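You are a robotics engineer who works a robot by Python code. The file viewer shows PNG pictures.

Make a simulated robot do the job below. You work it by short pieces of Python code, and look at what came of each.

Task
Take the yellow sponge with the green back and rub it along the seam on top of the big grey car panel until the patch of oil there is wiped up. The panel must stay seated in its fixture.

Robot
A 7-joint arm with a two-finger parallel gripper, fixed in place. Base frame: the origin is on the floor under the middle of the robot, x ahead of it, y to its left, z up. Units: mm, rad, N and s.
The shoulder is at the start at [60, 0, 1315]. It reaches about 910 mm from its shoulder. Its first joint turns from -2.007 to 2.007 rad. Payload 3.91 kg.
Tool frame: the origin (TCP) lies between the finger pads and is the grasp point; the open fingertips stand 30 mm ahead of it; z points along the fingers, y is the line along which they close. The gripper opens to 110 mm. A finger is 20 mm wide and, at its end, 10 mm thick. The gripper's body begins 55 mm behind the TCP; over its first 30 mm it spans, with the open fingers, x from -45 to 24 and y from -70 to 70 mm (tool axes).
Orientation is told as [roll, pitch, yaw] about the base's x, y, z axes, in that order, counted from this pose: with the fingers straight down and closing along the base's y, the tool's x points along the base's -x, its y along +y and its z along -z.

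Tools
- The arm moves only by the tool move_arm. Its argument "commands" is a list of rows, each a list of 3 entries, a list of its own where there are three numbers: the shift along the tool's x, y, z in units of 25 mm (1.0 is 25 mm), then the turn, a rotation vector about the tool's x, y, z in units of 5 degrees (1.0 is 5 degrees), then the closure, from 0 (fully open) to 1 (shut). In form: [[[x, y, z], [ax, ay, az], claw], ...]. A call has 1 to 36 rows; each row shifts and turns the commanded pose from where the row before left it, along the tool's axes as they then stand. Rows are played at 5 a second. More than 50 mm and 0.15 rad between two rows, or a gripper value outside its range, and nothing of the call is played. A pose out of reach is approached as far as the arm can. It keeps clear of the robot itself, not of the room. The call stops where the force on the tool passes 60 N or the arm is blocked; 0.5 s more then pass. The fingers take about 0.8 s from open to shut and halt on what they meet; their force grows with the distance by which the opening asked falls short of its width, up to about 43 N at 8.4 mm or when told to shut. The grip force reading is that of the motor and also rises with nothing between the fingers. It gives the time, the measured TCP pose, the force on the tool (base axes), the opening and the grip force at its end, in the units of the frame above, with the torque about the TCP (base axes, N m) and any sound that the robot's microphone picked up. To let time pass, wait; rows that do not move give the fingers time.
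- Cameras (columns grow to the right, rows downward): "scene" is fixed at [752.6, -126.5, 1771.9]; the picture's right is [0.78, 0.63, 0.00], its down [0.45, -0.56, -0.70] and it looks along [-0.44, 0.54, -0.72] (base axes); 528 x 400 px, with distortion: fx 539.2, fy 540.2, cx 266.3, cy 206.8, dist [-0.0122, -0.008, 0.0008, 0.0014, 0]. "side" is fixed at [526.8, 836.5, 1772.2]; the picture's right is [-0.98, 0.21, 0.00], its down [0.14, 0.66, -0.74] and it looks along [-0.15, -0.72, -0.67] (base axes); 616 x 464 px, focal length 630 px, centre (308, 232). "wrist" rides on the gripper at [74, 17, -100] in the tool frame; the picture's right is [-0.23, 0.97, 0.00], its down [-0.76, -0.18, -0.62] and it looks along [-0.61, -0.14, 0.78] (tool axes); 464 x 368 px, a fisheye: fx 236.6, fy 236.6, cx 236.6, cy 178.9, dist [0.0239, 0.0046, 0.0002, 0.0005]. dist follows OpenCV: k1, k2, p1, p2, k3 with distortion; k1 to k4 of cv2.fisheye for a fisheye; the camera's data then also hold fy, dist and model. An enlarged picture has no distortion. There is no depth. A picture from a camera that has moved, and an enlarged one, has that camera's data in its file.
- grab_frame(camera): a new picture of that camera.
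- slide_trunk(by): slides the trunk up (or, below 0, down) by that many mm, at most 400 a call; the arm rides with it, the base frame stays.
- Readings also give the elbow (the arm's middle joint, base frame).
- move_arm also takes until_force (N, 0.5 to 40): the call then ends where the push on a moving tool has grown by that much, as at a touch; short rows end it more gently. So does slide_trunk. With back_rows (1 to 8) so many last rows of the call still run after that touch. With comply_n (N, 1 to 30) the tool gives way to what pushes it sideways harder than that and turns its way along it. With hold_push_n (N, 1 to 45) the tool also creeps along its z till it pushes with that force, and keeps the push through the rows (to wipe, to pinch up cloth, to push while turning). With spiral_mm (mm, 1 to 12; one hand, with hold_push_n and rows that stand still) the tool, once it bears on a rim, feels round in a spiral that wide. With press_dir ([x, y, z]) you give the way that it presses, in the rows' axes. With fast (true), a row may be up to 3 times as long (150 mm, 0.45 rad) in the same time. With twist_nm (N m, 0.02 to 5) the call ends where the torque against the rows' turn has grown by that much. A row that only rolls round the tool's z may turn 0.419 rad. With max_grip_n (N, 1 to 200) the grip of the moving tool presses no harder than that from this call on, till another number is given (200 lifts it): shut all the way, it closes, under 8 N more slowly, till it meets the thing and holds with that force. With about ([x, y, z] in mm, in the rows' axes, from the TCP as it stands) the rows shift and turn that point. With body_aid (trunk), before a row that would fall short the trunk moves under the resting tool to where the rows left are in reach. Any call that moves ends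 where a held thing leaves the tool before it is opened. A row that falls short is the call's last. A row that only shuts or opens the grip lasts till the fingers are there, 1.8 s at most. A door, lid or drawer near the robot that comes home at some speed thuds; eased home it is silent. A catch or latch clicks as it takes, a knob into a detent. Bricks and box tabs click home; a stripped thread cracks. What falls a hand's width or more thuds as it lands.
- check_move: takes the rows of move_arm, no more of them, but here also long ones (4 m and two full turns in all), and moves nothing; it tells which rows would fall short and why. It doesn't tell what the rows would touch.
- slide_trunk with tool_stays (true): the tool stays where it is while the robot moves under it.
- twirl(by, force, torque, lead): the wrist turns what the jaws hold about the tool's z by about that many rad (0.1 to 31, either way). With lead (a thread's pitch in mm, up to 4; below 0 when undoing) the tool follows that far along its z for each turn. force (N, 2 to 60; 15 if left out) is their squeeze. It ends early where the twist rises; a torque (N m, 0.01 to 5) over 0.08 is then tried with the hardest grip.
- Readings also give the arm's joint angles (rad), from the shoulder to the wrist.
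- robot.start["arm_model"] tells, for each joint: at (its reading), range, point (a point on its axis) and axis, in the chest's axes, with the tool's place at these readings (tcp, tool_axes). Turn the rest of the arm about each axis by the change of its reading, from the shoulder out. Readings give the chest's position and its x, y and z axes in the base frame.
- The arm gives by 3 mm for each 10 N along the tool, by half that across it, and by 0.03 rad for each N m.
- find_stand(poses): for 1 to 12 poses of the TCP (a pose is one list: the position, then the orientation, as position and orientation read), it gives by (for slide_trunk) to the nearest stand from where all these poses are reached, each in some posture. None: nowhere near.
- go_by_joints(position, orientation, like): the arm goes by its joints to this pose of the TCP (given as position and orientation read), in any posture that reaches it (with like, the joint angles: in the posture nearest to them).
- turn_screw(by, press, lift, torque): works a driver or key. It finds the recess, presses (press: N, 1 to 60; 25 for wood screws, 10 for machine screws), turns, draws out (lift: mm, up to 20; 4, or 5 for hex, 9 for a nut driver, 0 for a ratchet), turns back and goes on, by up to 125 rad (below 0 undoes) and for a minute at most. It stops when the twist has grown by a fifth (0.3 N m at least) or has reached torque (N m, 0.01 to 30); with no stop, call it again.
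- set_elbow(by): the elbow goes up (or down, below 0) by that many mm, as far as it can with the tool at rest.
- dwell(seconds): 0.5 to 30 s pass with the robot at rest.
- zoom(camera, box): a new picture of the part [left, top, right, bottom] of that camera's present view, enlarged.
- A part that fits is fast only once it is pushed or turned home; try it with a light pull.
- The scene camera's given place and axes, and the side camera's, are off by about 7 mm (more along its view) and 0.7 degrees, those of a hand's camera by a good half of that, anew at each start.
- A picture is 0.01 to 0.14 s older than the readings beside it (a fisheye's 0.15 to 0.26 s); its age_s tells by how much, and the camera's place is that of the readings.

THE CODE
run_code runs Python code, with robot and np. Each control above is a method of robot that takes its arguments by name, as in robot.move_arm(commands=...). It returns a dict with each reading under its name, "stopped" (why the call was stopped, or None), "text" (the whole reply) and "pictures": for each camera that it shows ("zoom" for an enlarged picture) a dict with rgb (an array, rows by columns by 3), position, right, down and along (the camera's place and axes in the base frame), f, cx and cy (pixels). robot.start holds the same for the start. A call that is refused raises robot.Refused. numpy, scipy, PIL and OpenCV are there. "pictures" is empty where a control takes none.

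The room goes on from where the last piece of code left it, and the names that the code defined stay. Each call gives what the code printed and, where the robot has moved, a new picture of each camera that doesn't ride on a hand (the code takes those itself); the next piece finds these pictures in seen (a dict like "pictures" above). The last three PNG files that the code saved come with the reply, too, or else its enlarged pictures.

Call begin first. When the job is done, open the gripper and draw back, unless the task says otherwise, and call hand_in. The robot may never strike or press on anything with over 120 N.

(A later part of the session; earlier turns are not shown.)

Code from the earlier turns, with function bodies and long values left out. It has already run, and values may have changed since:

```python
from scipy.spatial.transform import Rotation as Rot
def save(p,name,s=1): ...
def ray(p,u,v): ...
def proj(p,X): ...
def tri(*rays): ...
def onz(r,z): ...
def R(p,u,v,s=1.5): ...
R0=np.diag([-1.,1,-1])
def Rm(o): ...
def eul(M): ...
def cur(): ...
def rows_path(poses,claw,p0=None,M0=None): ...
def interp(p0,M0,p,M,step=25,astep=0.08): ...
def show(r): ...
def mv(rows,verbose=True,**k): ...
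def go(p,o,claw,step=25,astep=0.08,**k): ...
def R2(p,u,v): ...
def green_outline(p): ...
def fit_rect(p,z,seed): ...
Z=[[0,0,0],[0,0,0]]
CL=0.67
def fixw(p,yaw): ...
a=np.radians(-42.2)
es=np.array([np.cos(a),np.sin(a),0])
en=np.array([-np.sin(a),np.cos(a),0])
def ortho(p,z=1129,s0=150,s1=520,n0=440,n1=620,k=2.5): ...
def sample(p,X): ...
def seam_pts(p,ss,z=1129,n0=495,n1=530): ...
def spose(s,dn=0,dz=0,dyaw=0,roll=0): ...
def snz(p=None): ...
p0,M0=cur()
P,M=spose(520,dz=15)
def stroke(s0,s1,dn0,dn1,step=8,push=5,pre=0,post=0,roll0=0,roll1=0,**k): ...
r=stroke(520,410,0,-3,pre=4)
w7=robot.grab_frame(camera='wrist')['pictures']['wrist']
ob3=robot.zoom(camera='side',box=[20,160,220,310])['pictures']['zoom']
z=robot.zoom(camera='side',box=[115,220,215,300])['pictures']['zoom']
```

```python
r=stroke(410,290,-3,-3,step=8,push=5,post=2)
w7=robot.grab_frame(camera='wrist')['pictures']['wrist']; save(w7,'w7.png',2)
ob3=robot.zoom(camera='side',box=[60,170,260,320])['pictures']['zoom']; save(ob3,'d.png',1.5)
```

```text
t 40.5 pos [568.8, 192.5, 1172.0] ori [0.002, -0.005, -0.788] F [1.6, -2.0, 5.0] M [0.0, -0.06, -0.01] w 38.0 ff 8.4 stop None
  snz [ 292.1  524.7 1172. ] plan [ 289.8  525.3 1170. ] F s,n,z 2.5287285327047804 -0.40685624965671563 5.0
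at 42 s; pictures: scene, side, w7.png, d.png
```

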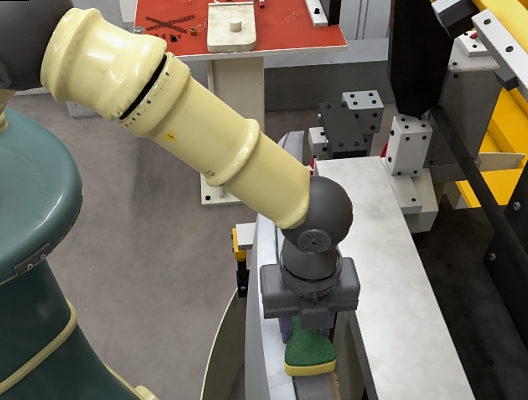

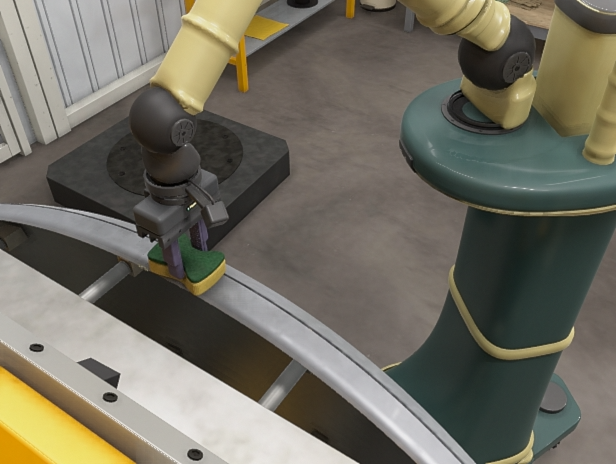

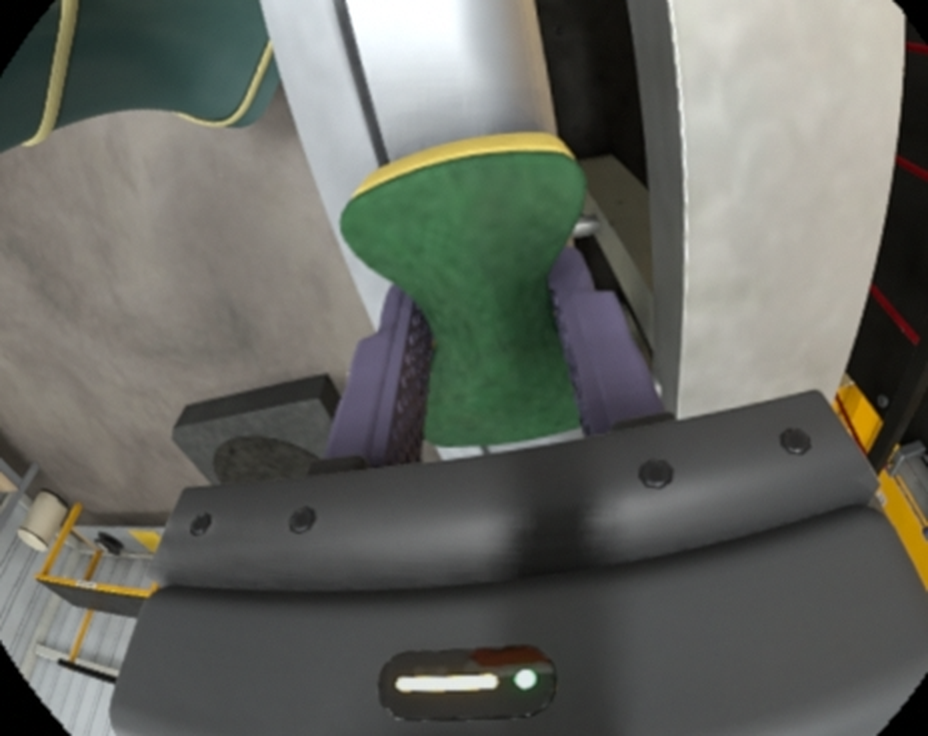

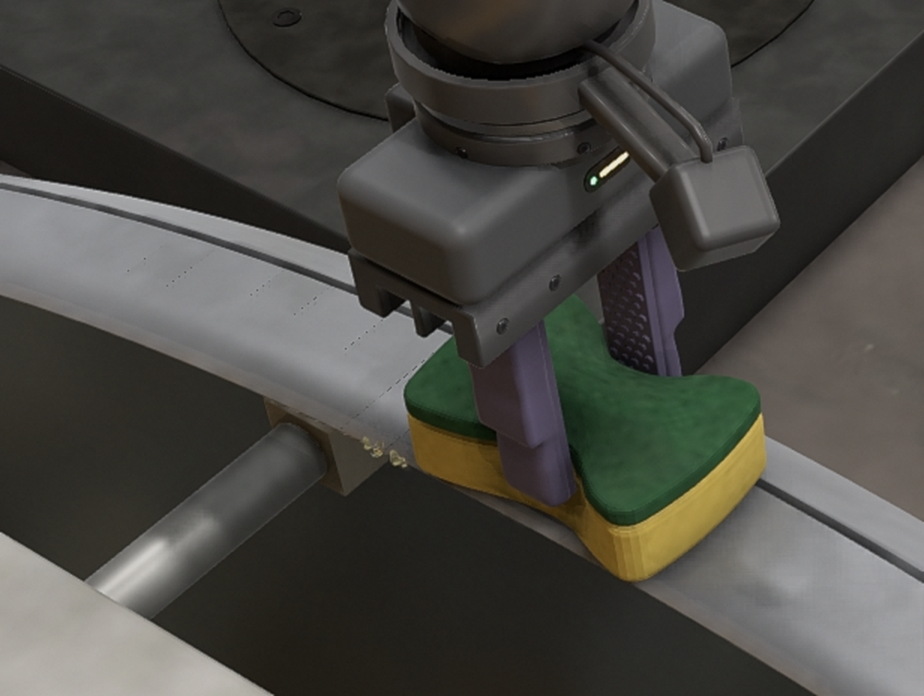

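```python
r=stroke(290,250,-3,-3,step=8,push=6)
z=robot.zoom(camera='side',box=[90,200,220,298])['pictures']['zoom']; save(z,'a.png',1.5)
z=robot.zoom(camera='scene',box=[240,310,360,400])['pictures']['zoom']; save(z,'b.png',1.5)
r=stroke(250,520,-3,4,step=8,push=6)
z=robot.zoom(camera='side',box=[90,200,250,320])['pictures']['zoom']; save(z,'c.png',1.5)
```

```text
t 46.3 pos [540.1, 220.8, 1170.3] ori [0.003, -0.019, -0.814] F [1.5, -1.5, 3.9] M [-0.03, -0.06, 0.0] w 38.0 ff 8.5 stop None
  snz [ 251.8  526.4 1170.3] plan [ 249.1  527.9 1169.5] F s,n,z 2.1187877784146103 -0.10362601044563968 3.9
t 55.6 pos [745.5, 46.4, 1160.9] ori [0.001, 0.094, -0.652] F [-0.6, 2.0, 6.3] M [0.06, 0.04, -0.02] w 38.0 ff 8.1 stop None
  snz [ 521.1  535.1 1160.9] plan [ 523.8  536.7 1159.7] F s,n,z -1.7879239364180304 1.078576838979706 6.3
at 56 s; pictures: scene, side, a.png, b.png, c.png
```

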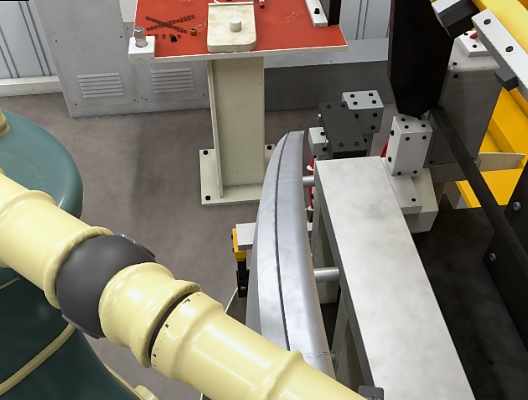

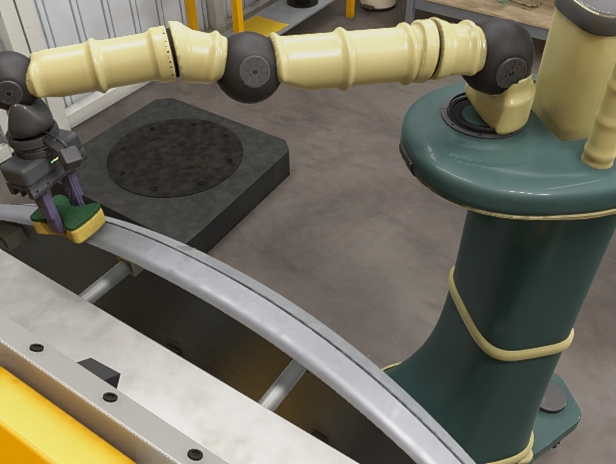

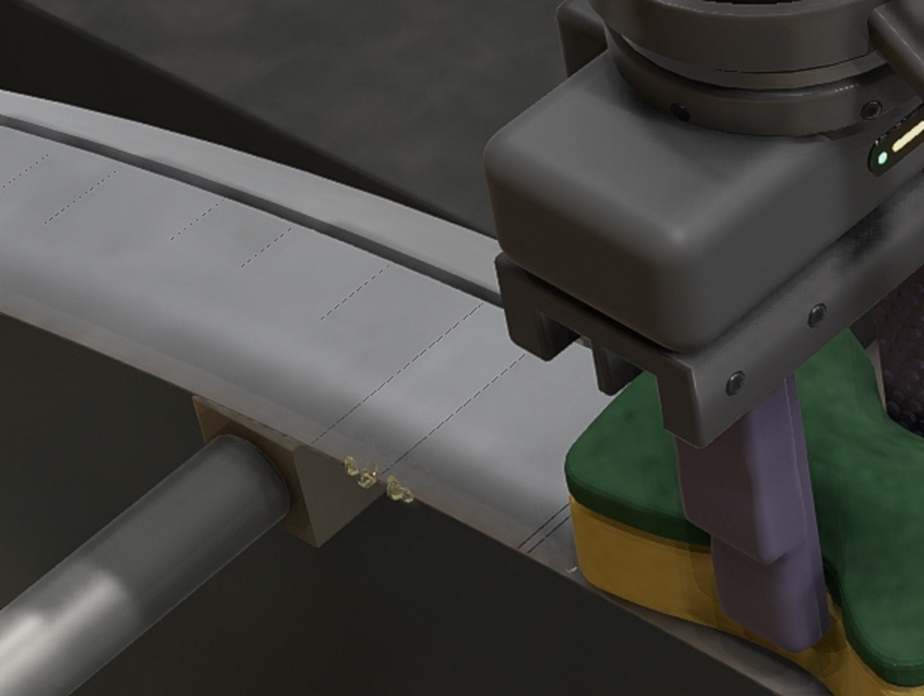

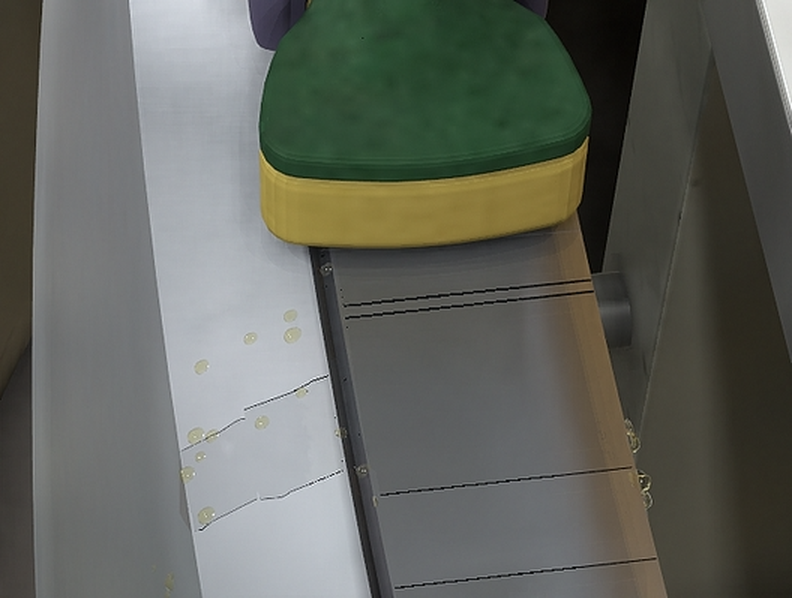

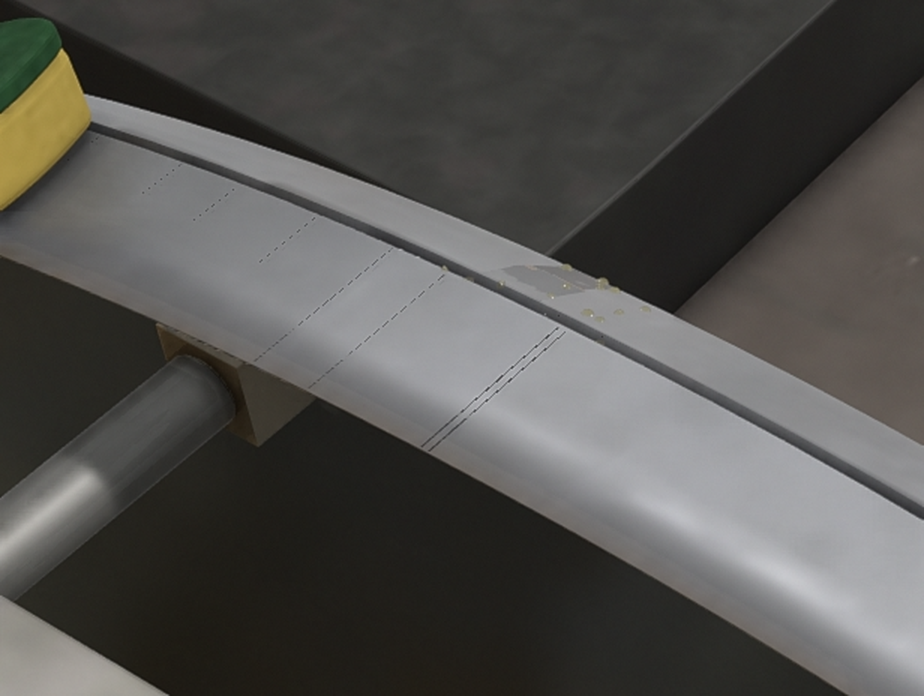

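```python
r=stroke(520,260,4,-9,step=8,push=7)
r=mv([[[0,0,-0.6],[0,0,0],CL]]*3)
za=robot.zoom(camera='side',box=[90,200,220,298])['pictures']['zoom']; save(za,'a.png',1.5)
zb=robot.zoom(camera='scene',box=[240,310,360,400])['pictures']['zoom']; save(zb,'b.png',1.5)
w8=robot.grab_frame(camera='wrist')['pictures']['wrist']; save(w8,'w8.png',2)
```

```text
t 59.7 pos [743.1, 46.7, 1160.9] ori [0.002, 0.09, -0.652] F [0.8, 0.3, 5.9] M [0.06, -0.05, -0.01] w 38.1 ff 9.1 stop None
  snz [ 519.1  533.8 1160.9] plan [ 259.3  521.1 1169.7] F s,n,z 0.391127500232503 0.7596178503444172 5.9
t 60.9 pos [742.0, 44.5, 1193.0] ori [0.001, 0.089, -0.654] F [-0.3, 0.2, -0.5] M [0.04, 0.02, -0.01] w 38.1 ff 7.2 stop None
at 62 s; pictures: scene, side, a.png, b.png, w8.png
```

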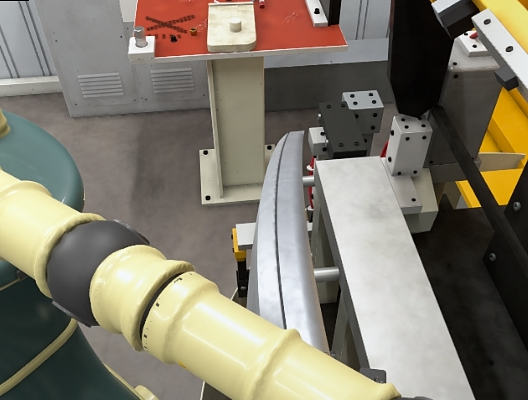

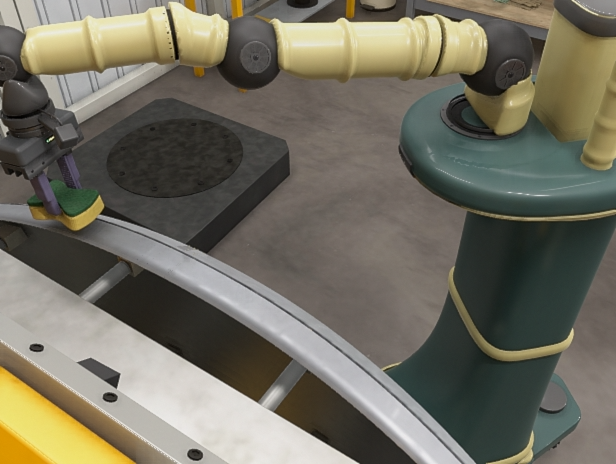

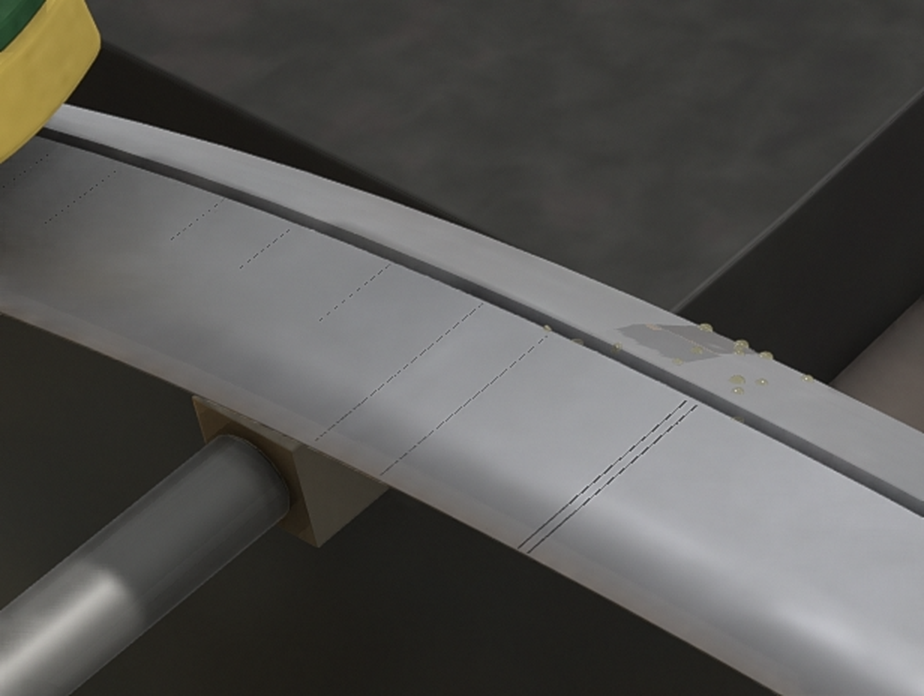

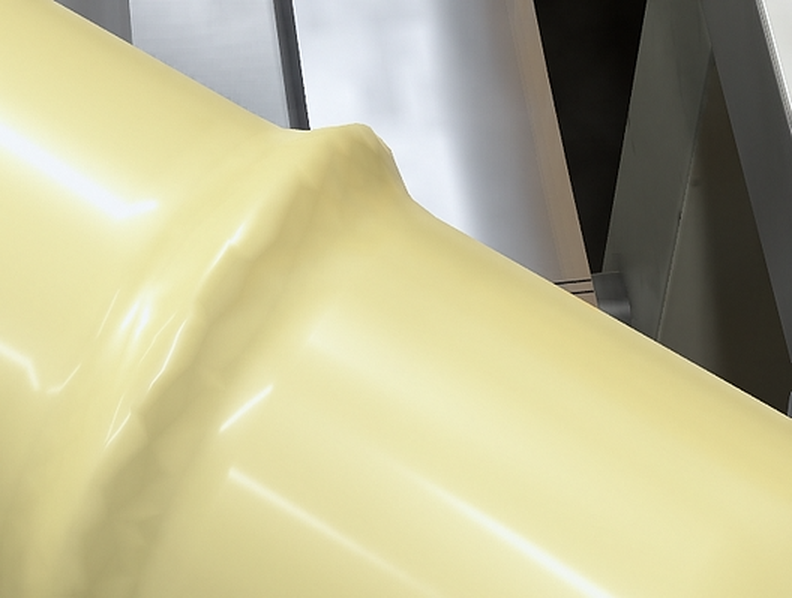

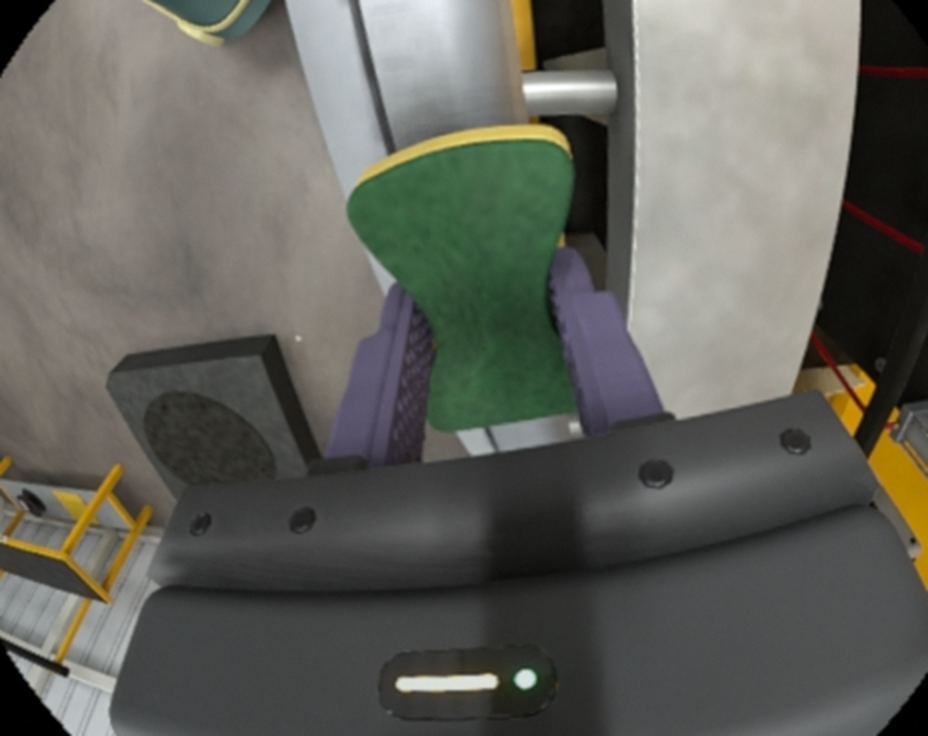

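```python
def goto(P,M,step=20,astep=0.07,**k):
    p0,M0=cur(); return mv(rows_path(interp(p0,M0,P,M,step,astep),CL),**k)
r=goto(*spose(420,dn=-15,dz=35))
robot.dwell(seconds=0.5)
v1=robot.zoom(camera='wrist',box=[130,0,290,100])['pictures']['zoom']; save(v1,'a.png',2)
r=goto(*spose(415,dn=-85,dz=25))
robot.dwell(seconds=0.5)
v2f=robot.grab_frame(camera='wrist')['pictures']['wrist']; save(v2f,'c.png',2)
v2=robot.zoom(camera='wrist',box=[215,0,375,110])['pictures']['zoom']; save(v2,'b.png',2)
```

```text
t 63.3 pos [658.0, 94.1, 1203.2] ori [-0.002, 0.053, -0.713] F [0.2, -0.1, -0.5] M [0.0, -0.01, -0.01] w 38.0 ff 7.3 stop None
t 65.0 pos [606.2, 46.8, 1193.1] ori [-0.001, 0.045, -0.709] F [-0.1, 0.0, -0.2] M [-0.02, 0.01, 0.02] w 38.0 ff 7.7 stop None
at 65 s; pictures: scene, side, a.png, c.png, b.png
```

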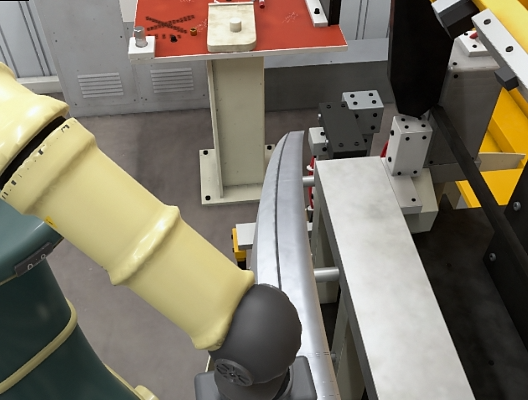

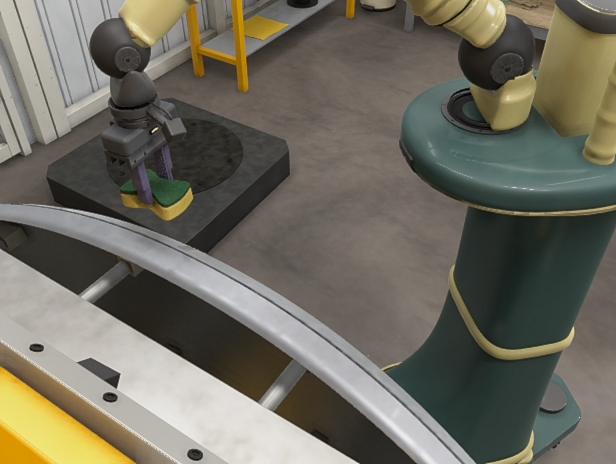

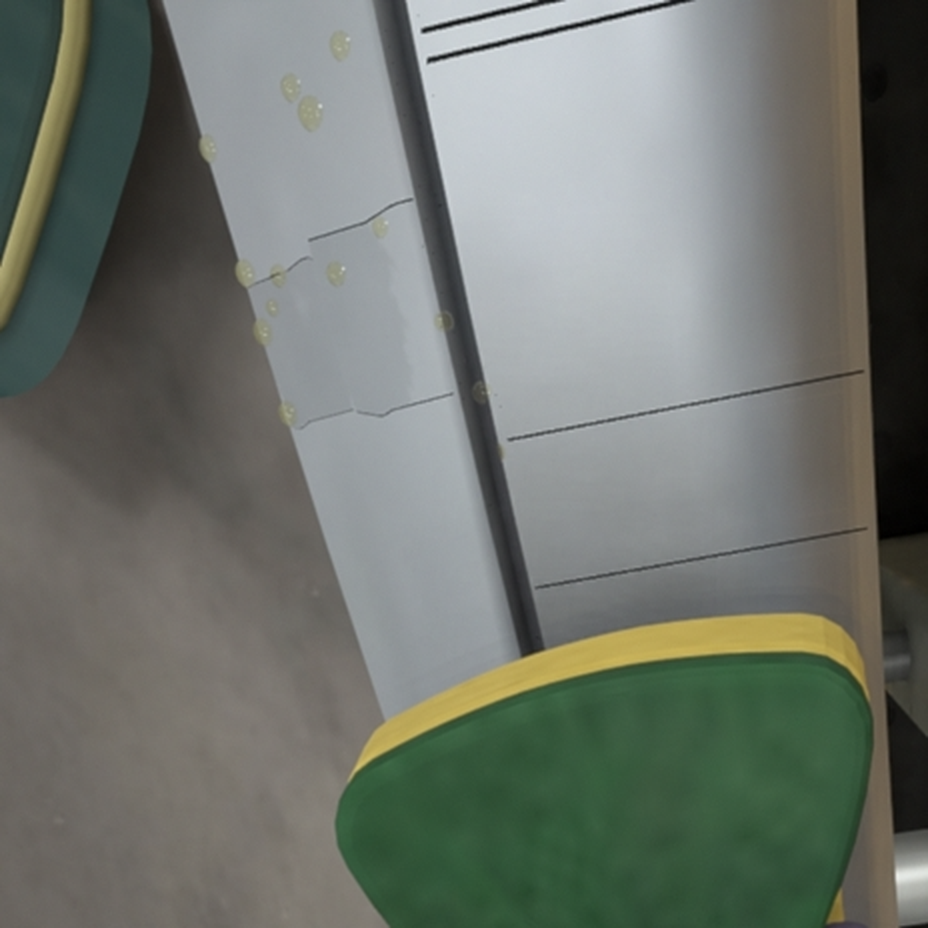

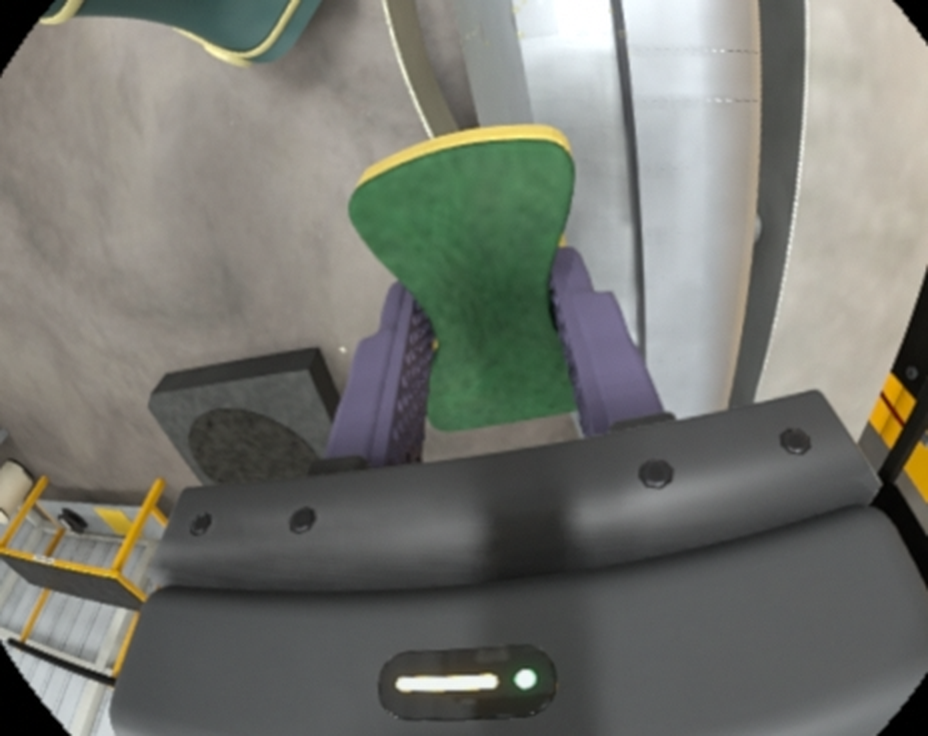

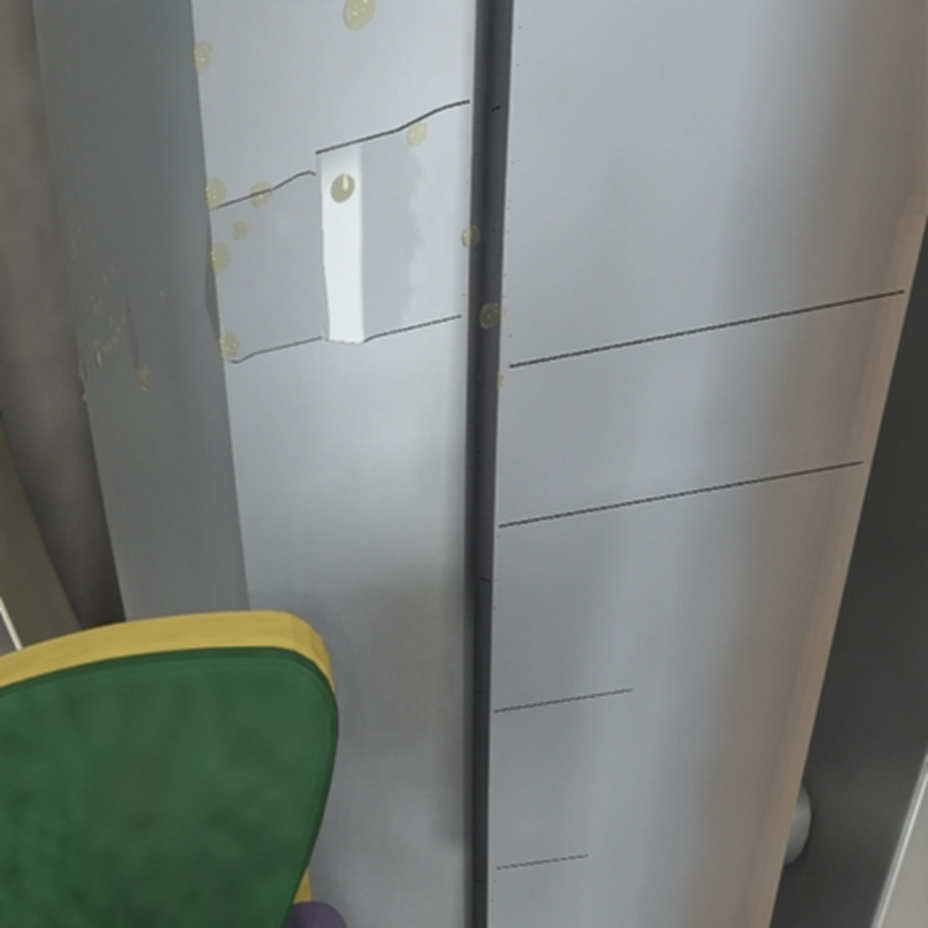

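```python
V1,V2=fixw(v1,-0.713),fixw(v2,-0.709)
for q1,q2 in [((311,113),(359,10)),((208,148),(202,56)),((245,273),(214,192)),((279,276),(261,194)),((337,273),(343,187)),((380,228),(416,133)),((288,412),(228,346)),((445,321),(470,236)),((480,392),(490,315)),((412,200),(469,101)),((452,395),(461,317)),((508,439),(510,366)),((863,371),(904,292)),((536,587),(499,526)),((867,528),(861,463))]:
    X,e=tri(R2(V1,*q1),R2(V2,*q2)); print(q1,snz(X),e)
```

```text
(311, 113) [ 312.5  487.7 1119.1] [0.2, 0.2]
(208, 148) [ 309.9  469.8 1105.9] [0.2, 0.2]
(245, 273) [ 323.4  469.5 1106.2] [0.1, 0.1]
(279, 276) [ 325.4  475.3 1110.6] [0.2, 0.2]
(337, 273) [ 327.7  485.1 1117.7] [0.1, 0.1]
(380, 228) [ 325.2  493.3 1122.8] [0.1, 0.1]
(288, 412) [ 340.3  469.2 1106. ] [0.3, 0.3]
(445, 321) [ 336.4  499.2 1125.6] [0.1, 0.1]
(480, 392) [ 344.8  501.7 1126.1] [0.2, 0.2]
(412, 200) [ 324.1  498.8 1126.3] [0.1, 0.1]
(452, 395) [ 344.3  497.8 1126.5] [0.1, 0.1]
(508, 439) [ 350.7  504.1 1127. ] [0.2, 0.2]
(863, 371) [ 353.2  553.4 1127.3] [0.2, 0.2]
(536, 587) [ 369.3  503.3 1126.5] [0.2, 0.2]
(867, 528) [ 371.7  552.6 1126.6] [0.2, 0.2]
at 65 s; pictures: none, as the robot has not moved
```

```python
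def gpose(s,on,oz,roll,lift=0):
    n=499.7+(s-375)**2/3400+on; z=1127-(s-300)**2/4800+oz
    pitch=np.arctan((s-300)/2400)
    M=Rot.from_euler('z',a+np.arctan((s-375)/1700)).as_matrix()@Rot.from_euler('xyz',[roll,pitch,0]).as_matrix()@R0
    P=s*es+n*en+np.array([0,0,z])-M[:,2]*(45+lift)
    return P,M
def gstroke(s0,s1,cfg,step=8,push=5,pre=0,post=0):
    n=int(np.ceil(abs(s1-s0)/step)); P0,M0=gpose(s0,*cfg)
    path=[(P0,M0)]*pre+[gpose(s0+(s1-s0)*i/n,*cfg) for i in range(1,n+1)]
    path+=[path[-1]]*post
    r=mv(rows_path(path,CL,P0,M0),hold_push_n=push)
    P,M=path[-1]; F=np.array(r['ft_force'])
    print('  snz',snz(),'plan',snz(P),'F s,n,z',np.array([F@es,F@en,F[2]]))
    if np.linalg.norm(cur()[0]-P)>12: print(r['text'])
    return r
cfg=(-14,-9.5,np.radians(35))
P,M=gpose(400,*cfg,lift=22)
p0,M0=cur(); rows=rows_path(interp(p0,M0,P,M,15,0.07),CL)
print(robot.check_move(commands=rows)['text'])
r=mv(rows)
r=mv([[[0,0,0.16],[0,0,0],CL]]*8,until_force=3); print(snz(),snz(gpose(400,*cfg)[0]))
print(r['text'])
w8=robot.grab_frame(camera='wrist')['pictures']['wrist']; save(w8,'w8.png',2)
za=robot.zoom(camera='side',box=[70,170,230,290])['pictures']['zoom']; save(za,'a.png',1.5)
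```

```text
every row is in reach
t 67.6 pos [600.4, 59.3, 1169.7] ori [0.613, 0.046, -0.718] F [-0.3, 0.6, -0.8] M [0.0, 0.02, 0.04] w 38.0 ff 7.0 stop None
t 69.4 pos [606.1, 68.6, 1157.7] ori [0.611, 0.047, -0.72] F [-1.0, -0.2, 1.3] M [-0.02, -0.02, -0.01] w 38.2 ff 7.7 stop stopped in row 6: the force on the tool changed by as much as was asked; the commanded pose now lies on the row's line, as far along as the tool got
[ 402.9  457.9 1157.7] [ 401.9  460.1 1152.2]
time: 69.4
position: [606.1, 68.6, 1157.7]
orientation: [0.611, 0.047, -0.72]
ft_force: [-1.0, -0.2, 1.3]
moment: [-0.02, -0.02, -0.01]
width: 38.2
finger_force: 7.7
joint angles: [0.557, 0.876, 0.726, 1.89, -0.072, 0.183, 0.668]
elbow: [339.9, -144.2, 1540.8]
joints allow a turn about the tool's z of: [3.491, -4.712]
trunk travel left (down, up): [-899.0, 91.0]
chest position: [-0.6, -0.8, 1314.0]
chest axes: [[1.0, 0.0001, -0.0001], [-0.0001, 1.0, 0.0001], [0.0001, -0.0001, 1.0]]
stopped in row 6: the force on the tool changed by as much as was asked; the commanded pose now lies on the row's line, as far along as the tool got
at 69 s; pictures: scene, side, w8.png, a.png
```

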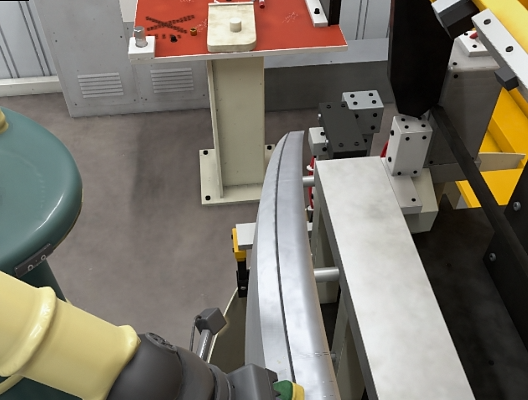

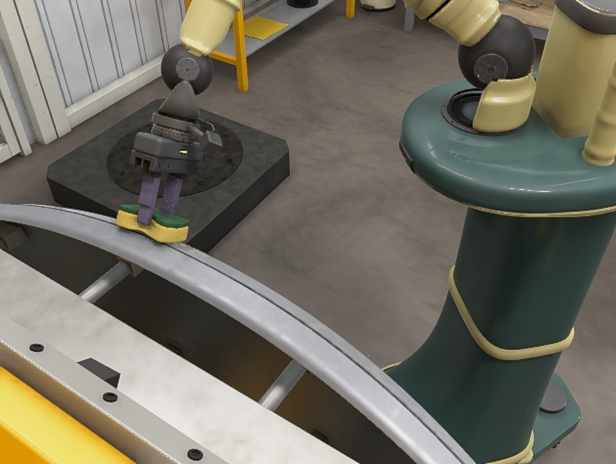

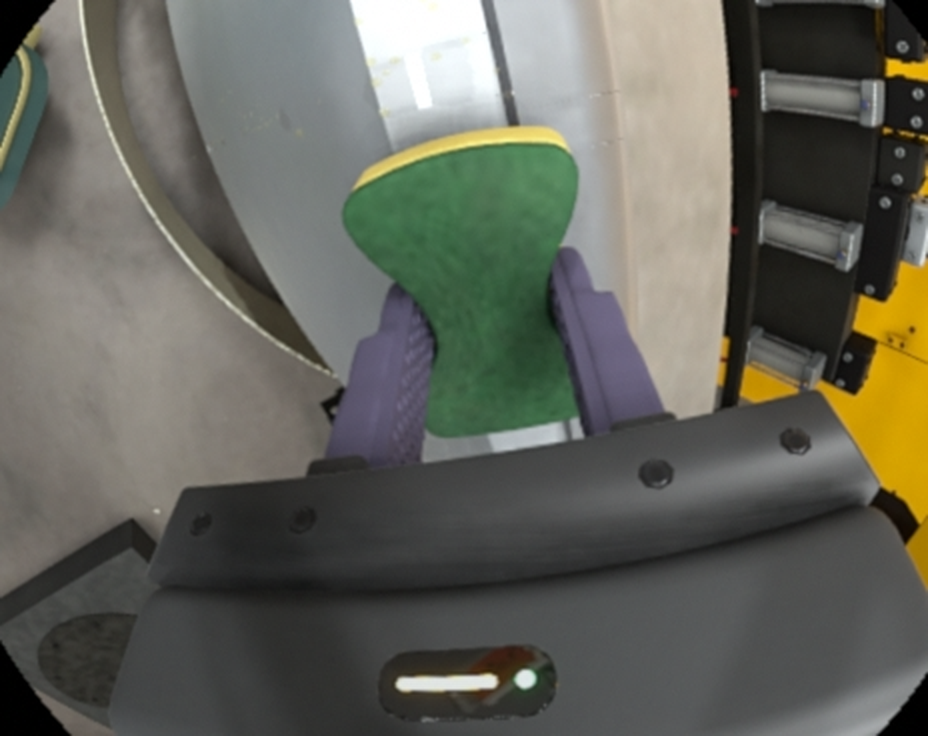

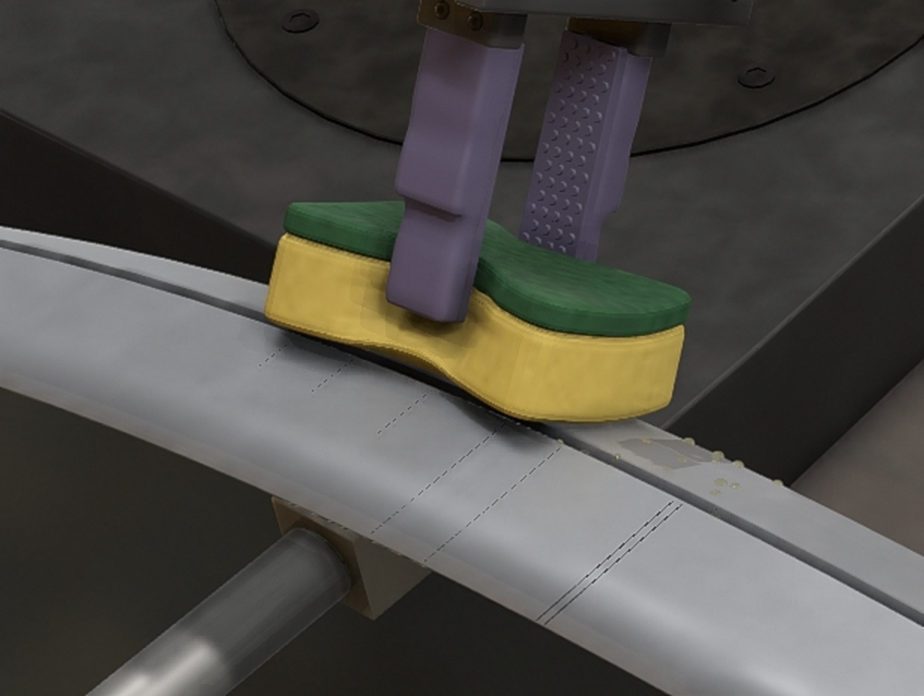

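```python
zf=robot.zoom(camera='wrist',box=[90,10,210,110])['pictures']['zoom']; save(zf,'c.png',2)
r=gstroke(400,275,cfg,step=7,push=5,pre=4)
if abs(snz()[0]-275)<12:
    r=gstroke(275,400,cfg,step=7,push=5,pre=2)
v3=robot.zoom(camera='wrist',box=[130,0,300,100])['pictures']['zoom']; save(v3,'b.png',2)
za=robot.zoom(camera='side',box=[110,200,230,290])['pictures']['zoom']; save(za,'a.png',1.5)
```

```text
t 74.3 pos [513.7, 159.0, 1154.1] ori [0.613, -0.011, -0.797] F [0.2, -3.6, 4.5] M [0.01, -0.05, 0.0] w 38.0 ff 8.3 stop None
  snz [ 273.7  462.9 1154.1] plan [ 273.1  462.9 1154.2] F s,n,z [ 2.6 -2.5  4.5]
t 78.7 pos [605.5, 72.0, 1151.7] ori [0.613, 0.044, -0.722] F [-3.6, 0.1, 4.4] M [0.08, 0.03, 0.03] w 38.0 ff 8.2 stop None
  snz [ 400.2  460.1 1151.7] plan [ 401.9  460.1 1152.2] F s,n,z [-2.7 -2.3  4.4]
at 79 s; pictures: scene, side, c.png, b.png, a.png
```

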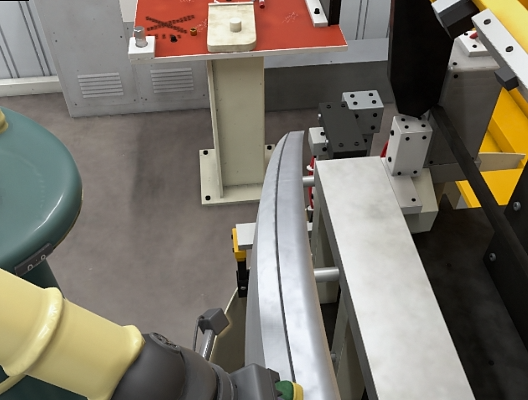

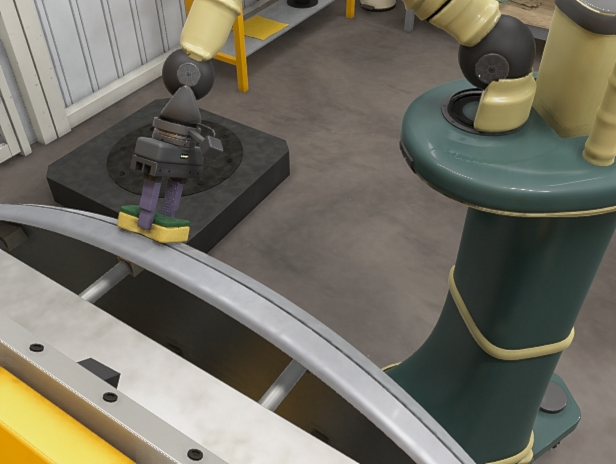

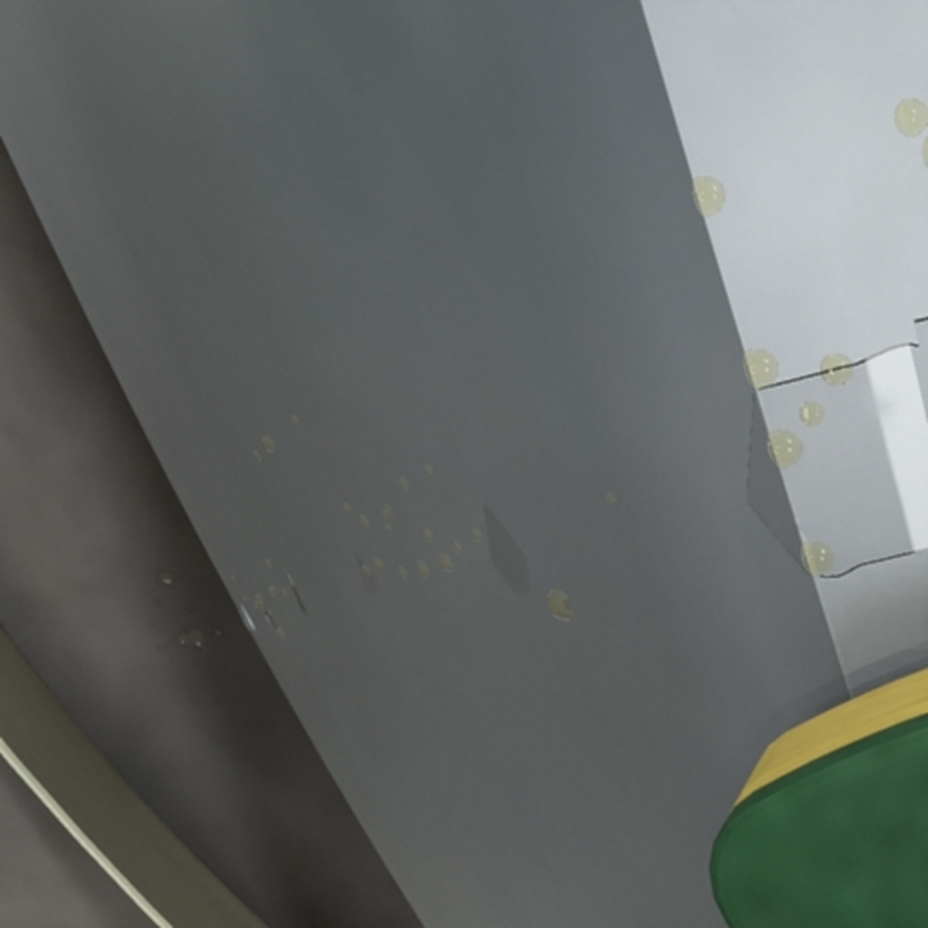

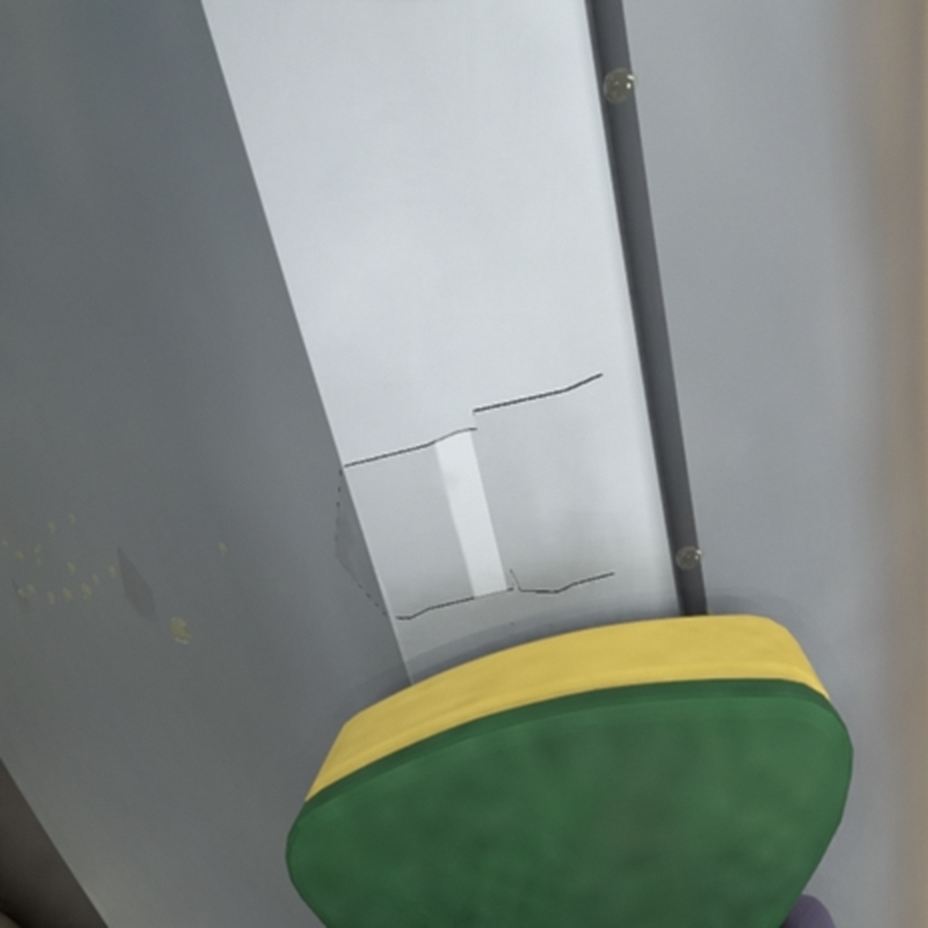

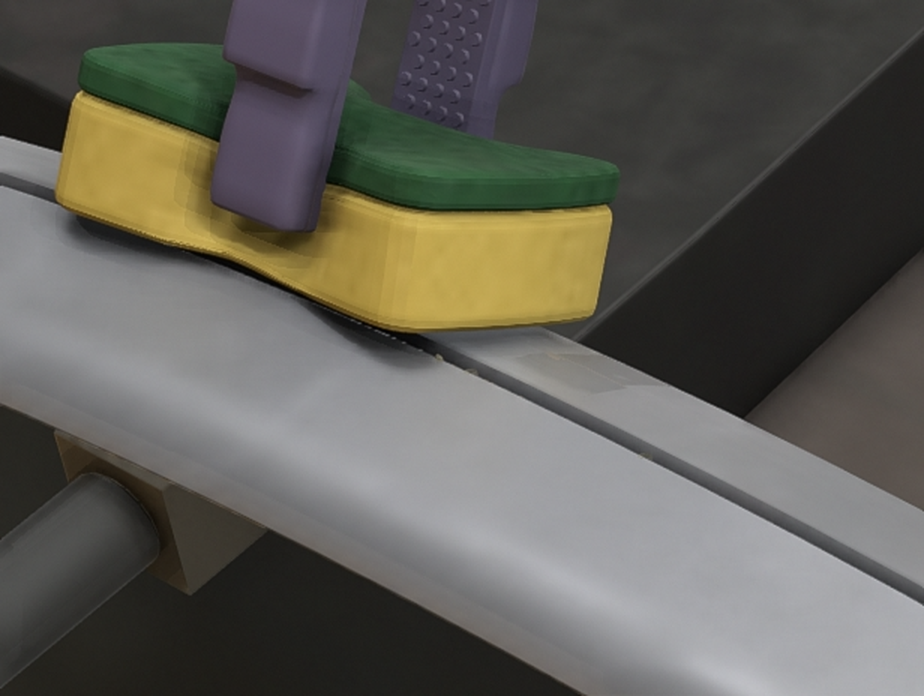

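```python
r=mv([[[0,0,-0.5],[0,0,0],CL]]*2)
cfg2=(1,0,np.radians(16))
r=goto(*gpose(400,*cfg2,lift=15),step=12)
r=mv([[[0,0,0.16],[0,0,0],CL]]*7,until_force=3); print(snz(),snz(gpose(400,*cfg2)[0]))
r=gstroke(400,265,cfg2,step=7,push=8,pre=5)
if abs(snz()[0]-265)<12:
    r=gstroke(265,420,cfg2,step=7,push=8,pre=2)
v3=robot.zoom(camera='wrist',box=[130,0,300,100])['pictures']['zoom']; save(v3,'b.png',2)
za=robot.zoom(camera='side',box=[110,200,230,290])['pictures']['zoom']; save(za,'a.png',1.5)
w8=robot.grab_frame(camera='wrist')['pictures']['wrist']; save(w8,'w8.png',2)
```

```text
t 79.5 pos [599.8, 59.5, 1171.3] ori [0.612, 0.039, -0.726] F [0.5, 0.1, 0.5] M [-0.01, 0.02, 0.01] w 37.8 ff 7.2 stop None
t 81.1 pos [623.7, 88.7, 1180.7] ori [0.284, 0.045, -0.715] F [-0.6, -0.4, -0.6] M [-0.01, 0.01, 0.0] w 37.9 ff 6.8 stop None
t 82.5 pos [625.2, 91.7, 1173.0] ori [0.285, 0.043, -0.717] F [-0.7, -1.0, 1.2] M [0.03, 0.04, 0.0] w 37.9 ff 7.7 stop stopped in row 5: the force on the tool changed by as much as was asked; the commanded pose now lies on the row's line, as far along as the tool got
[ 401.6  487.9 1173. ] [ 402.   488.5 1168.1]
t 87.9 pos [527.6, 187.1, 1162.2] ori [0.287, -0.016, -0.804] F [1.2, -3.5, 6.3] M [-0.05, -0.05, 0.0] w 38.4 ff 9.7 stop None
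  snz [ 265.2  493.  1162.2] plan [ 263.6  491.9 1170. ] F s,n,z [ 3.2 -1.8  6.3]
t 93.4 pos [640.8, 82.2, 1160.2] ori [0.284, 0.052, -0.708] F [-4.3, 0.6, 8.7] M [0.08, 0.06, 0.03] w 38.4 ff 8.9 stop None
  snz [ 419.5  491.3 1160.2] plan [ 422.5  489.  1167.2] F s,n,z [-3.6 -2.4  8.7]
at 93 s; pictures: scene, side, b.png, a.png, w8.png
```

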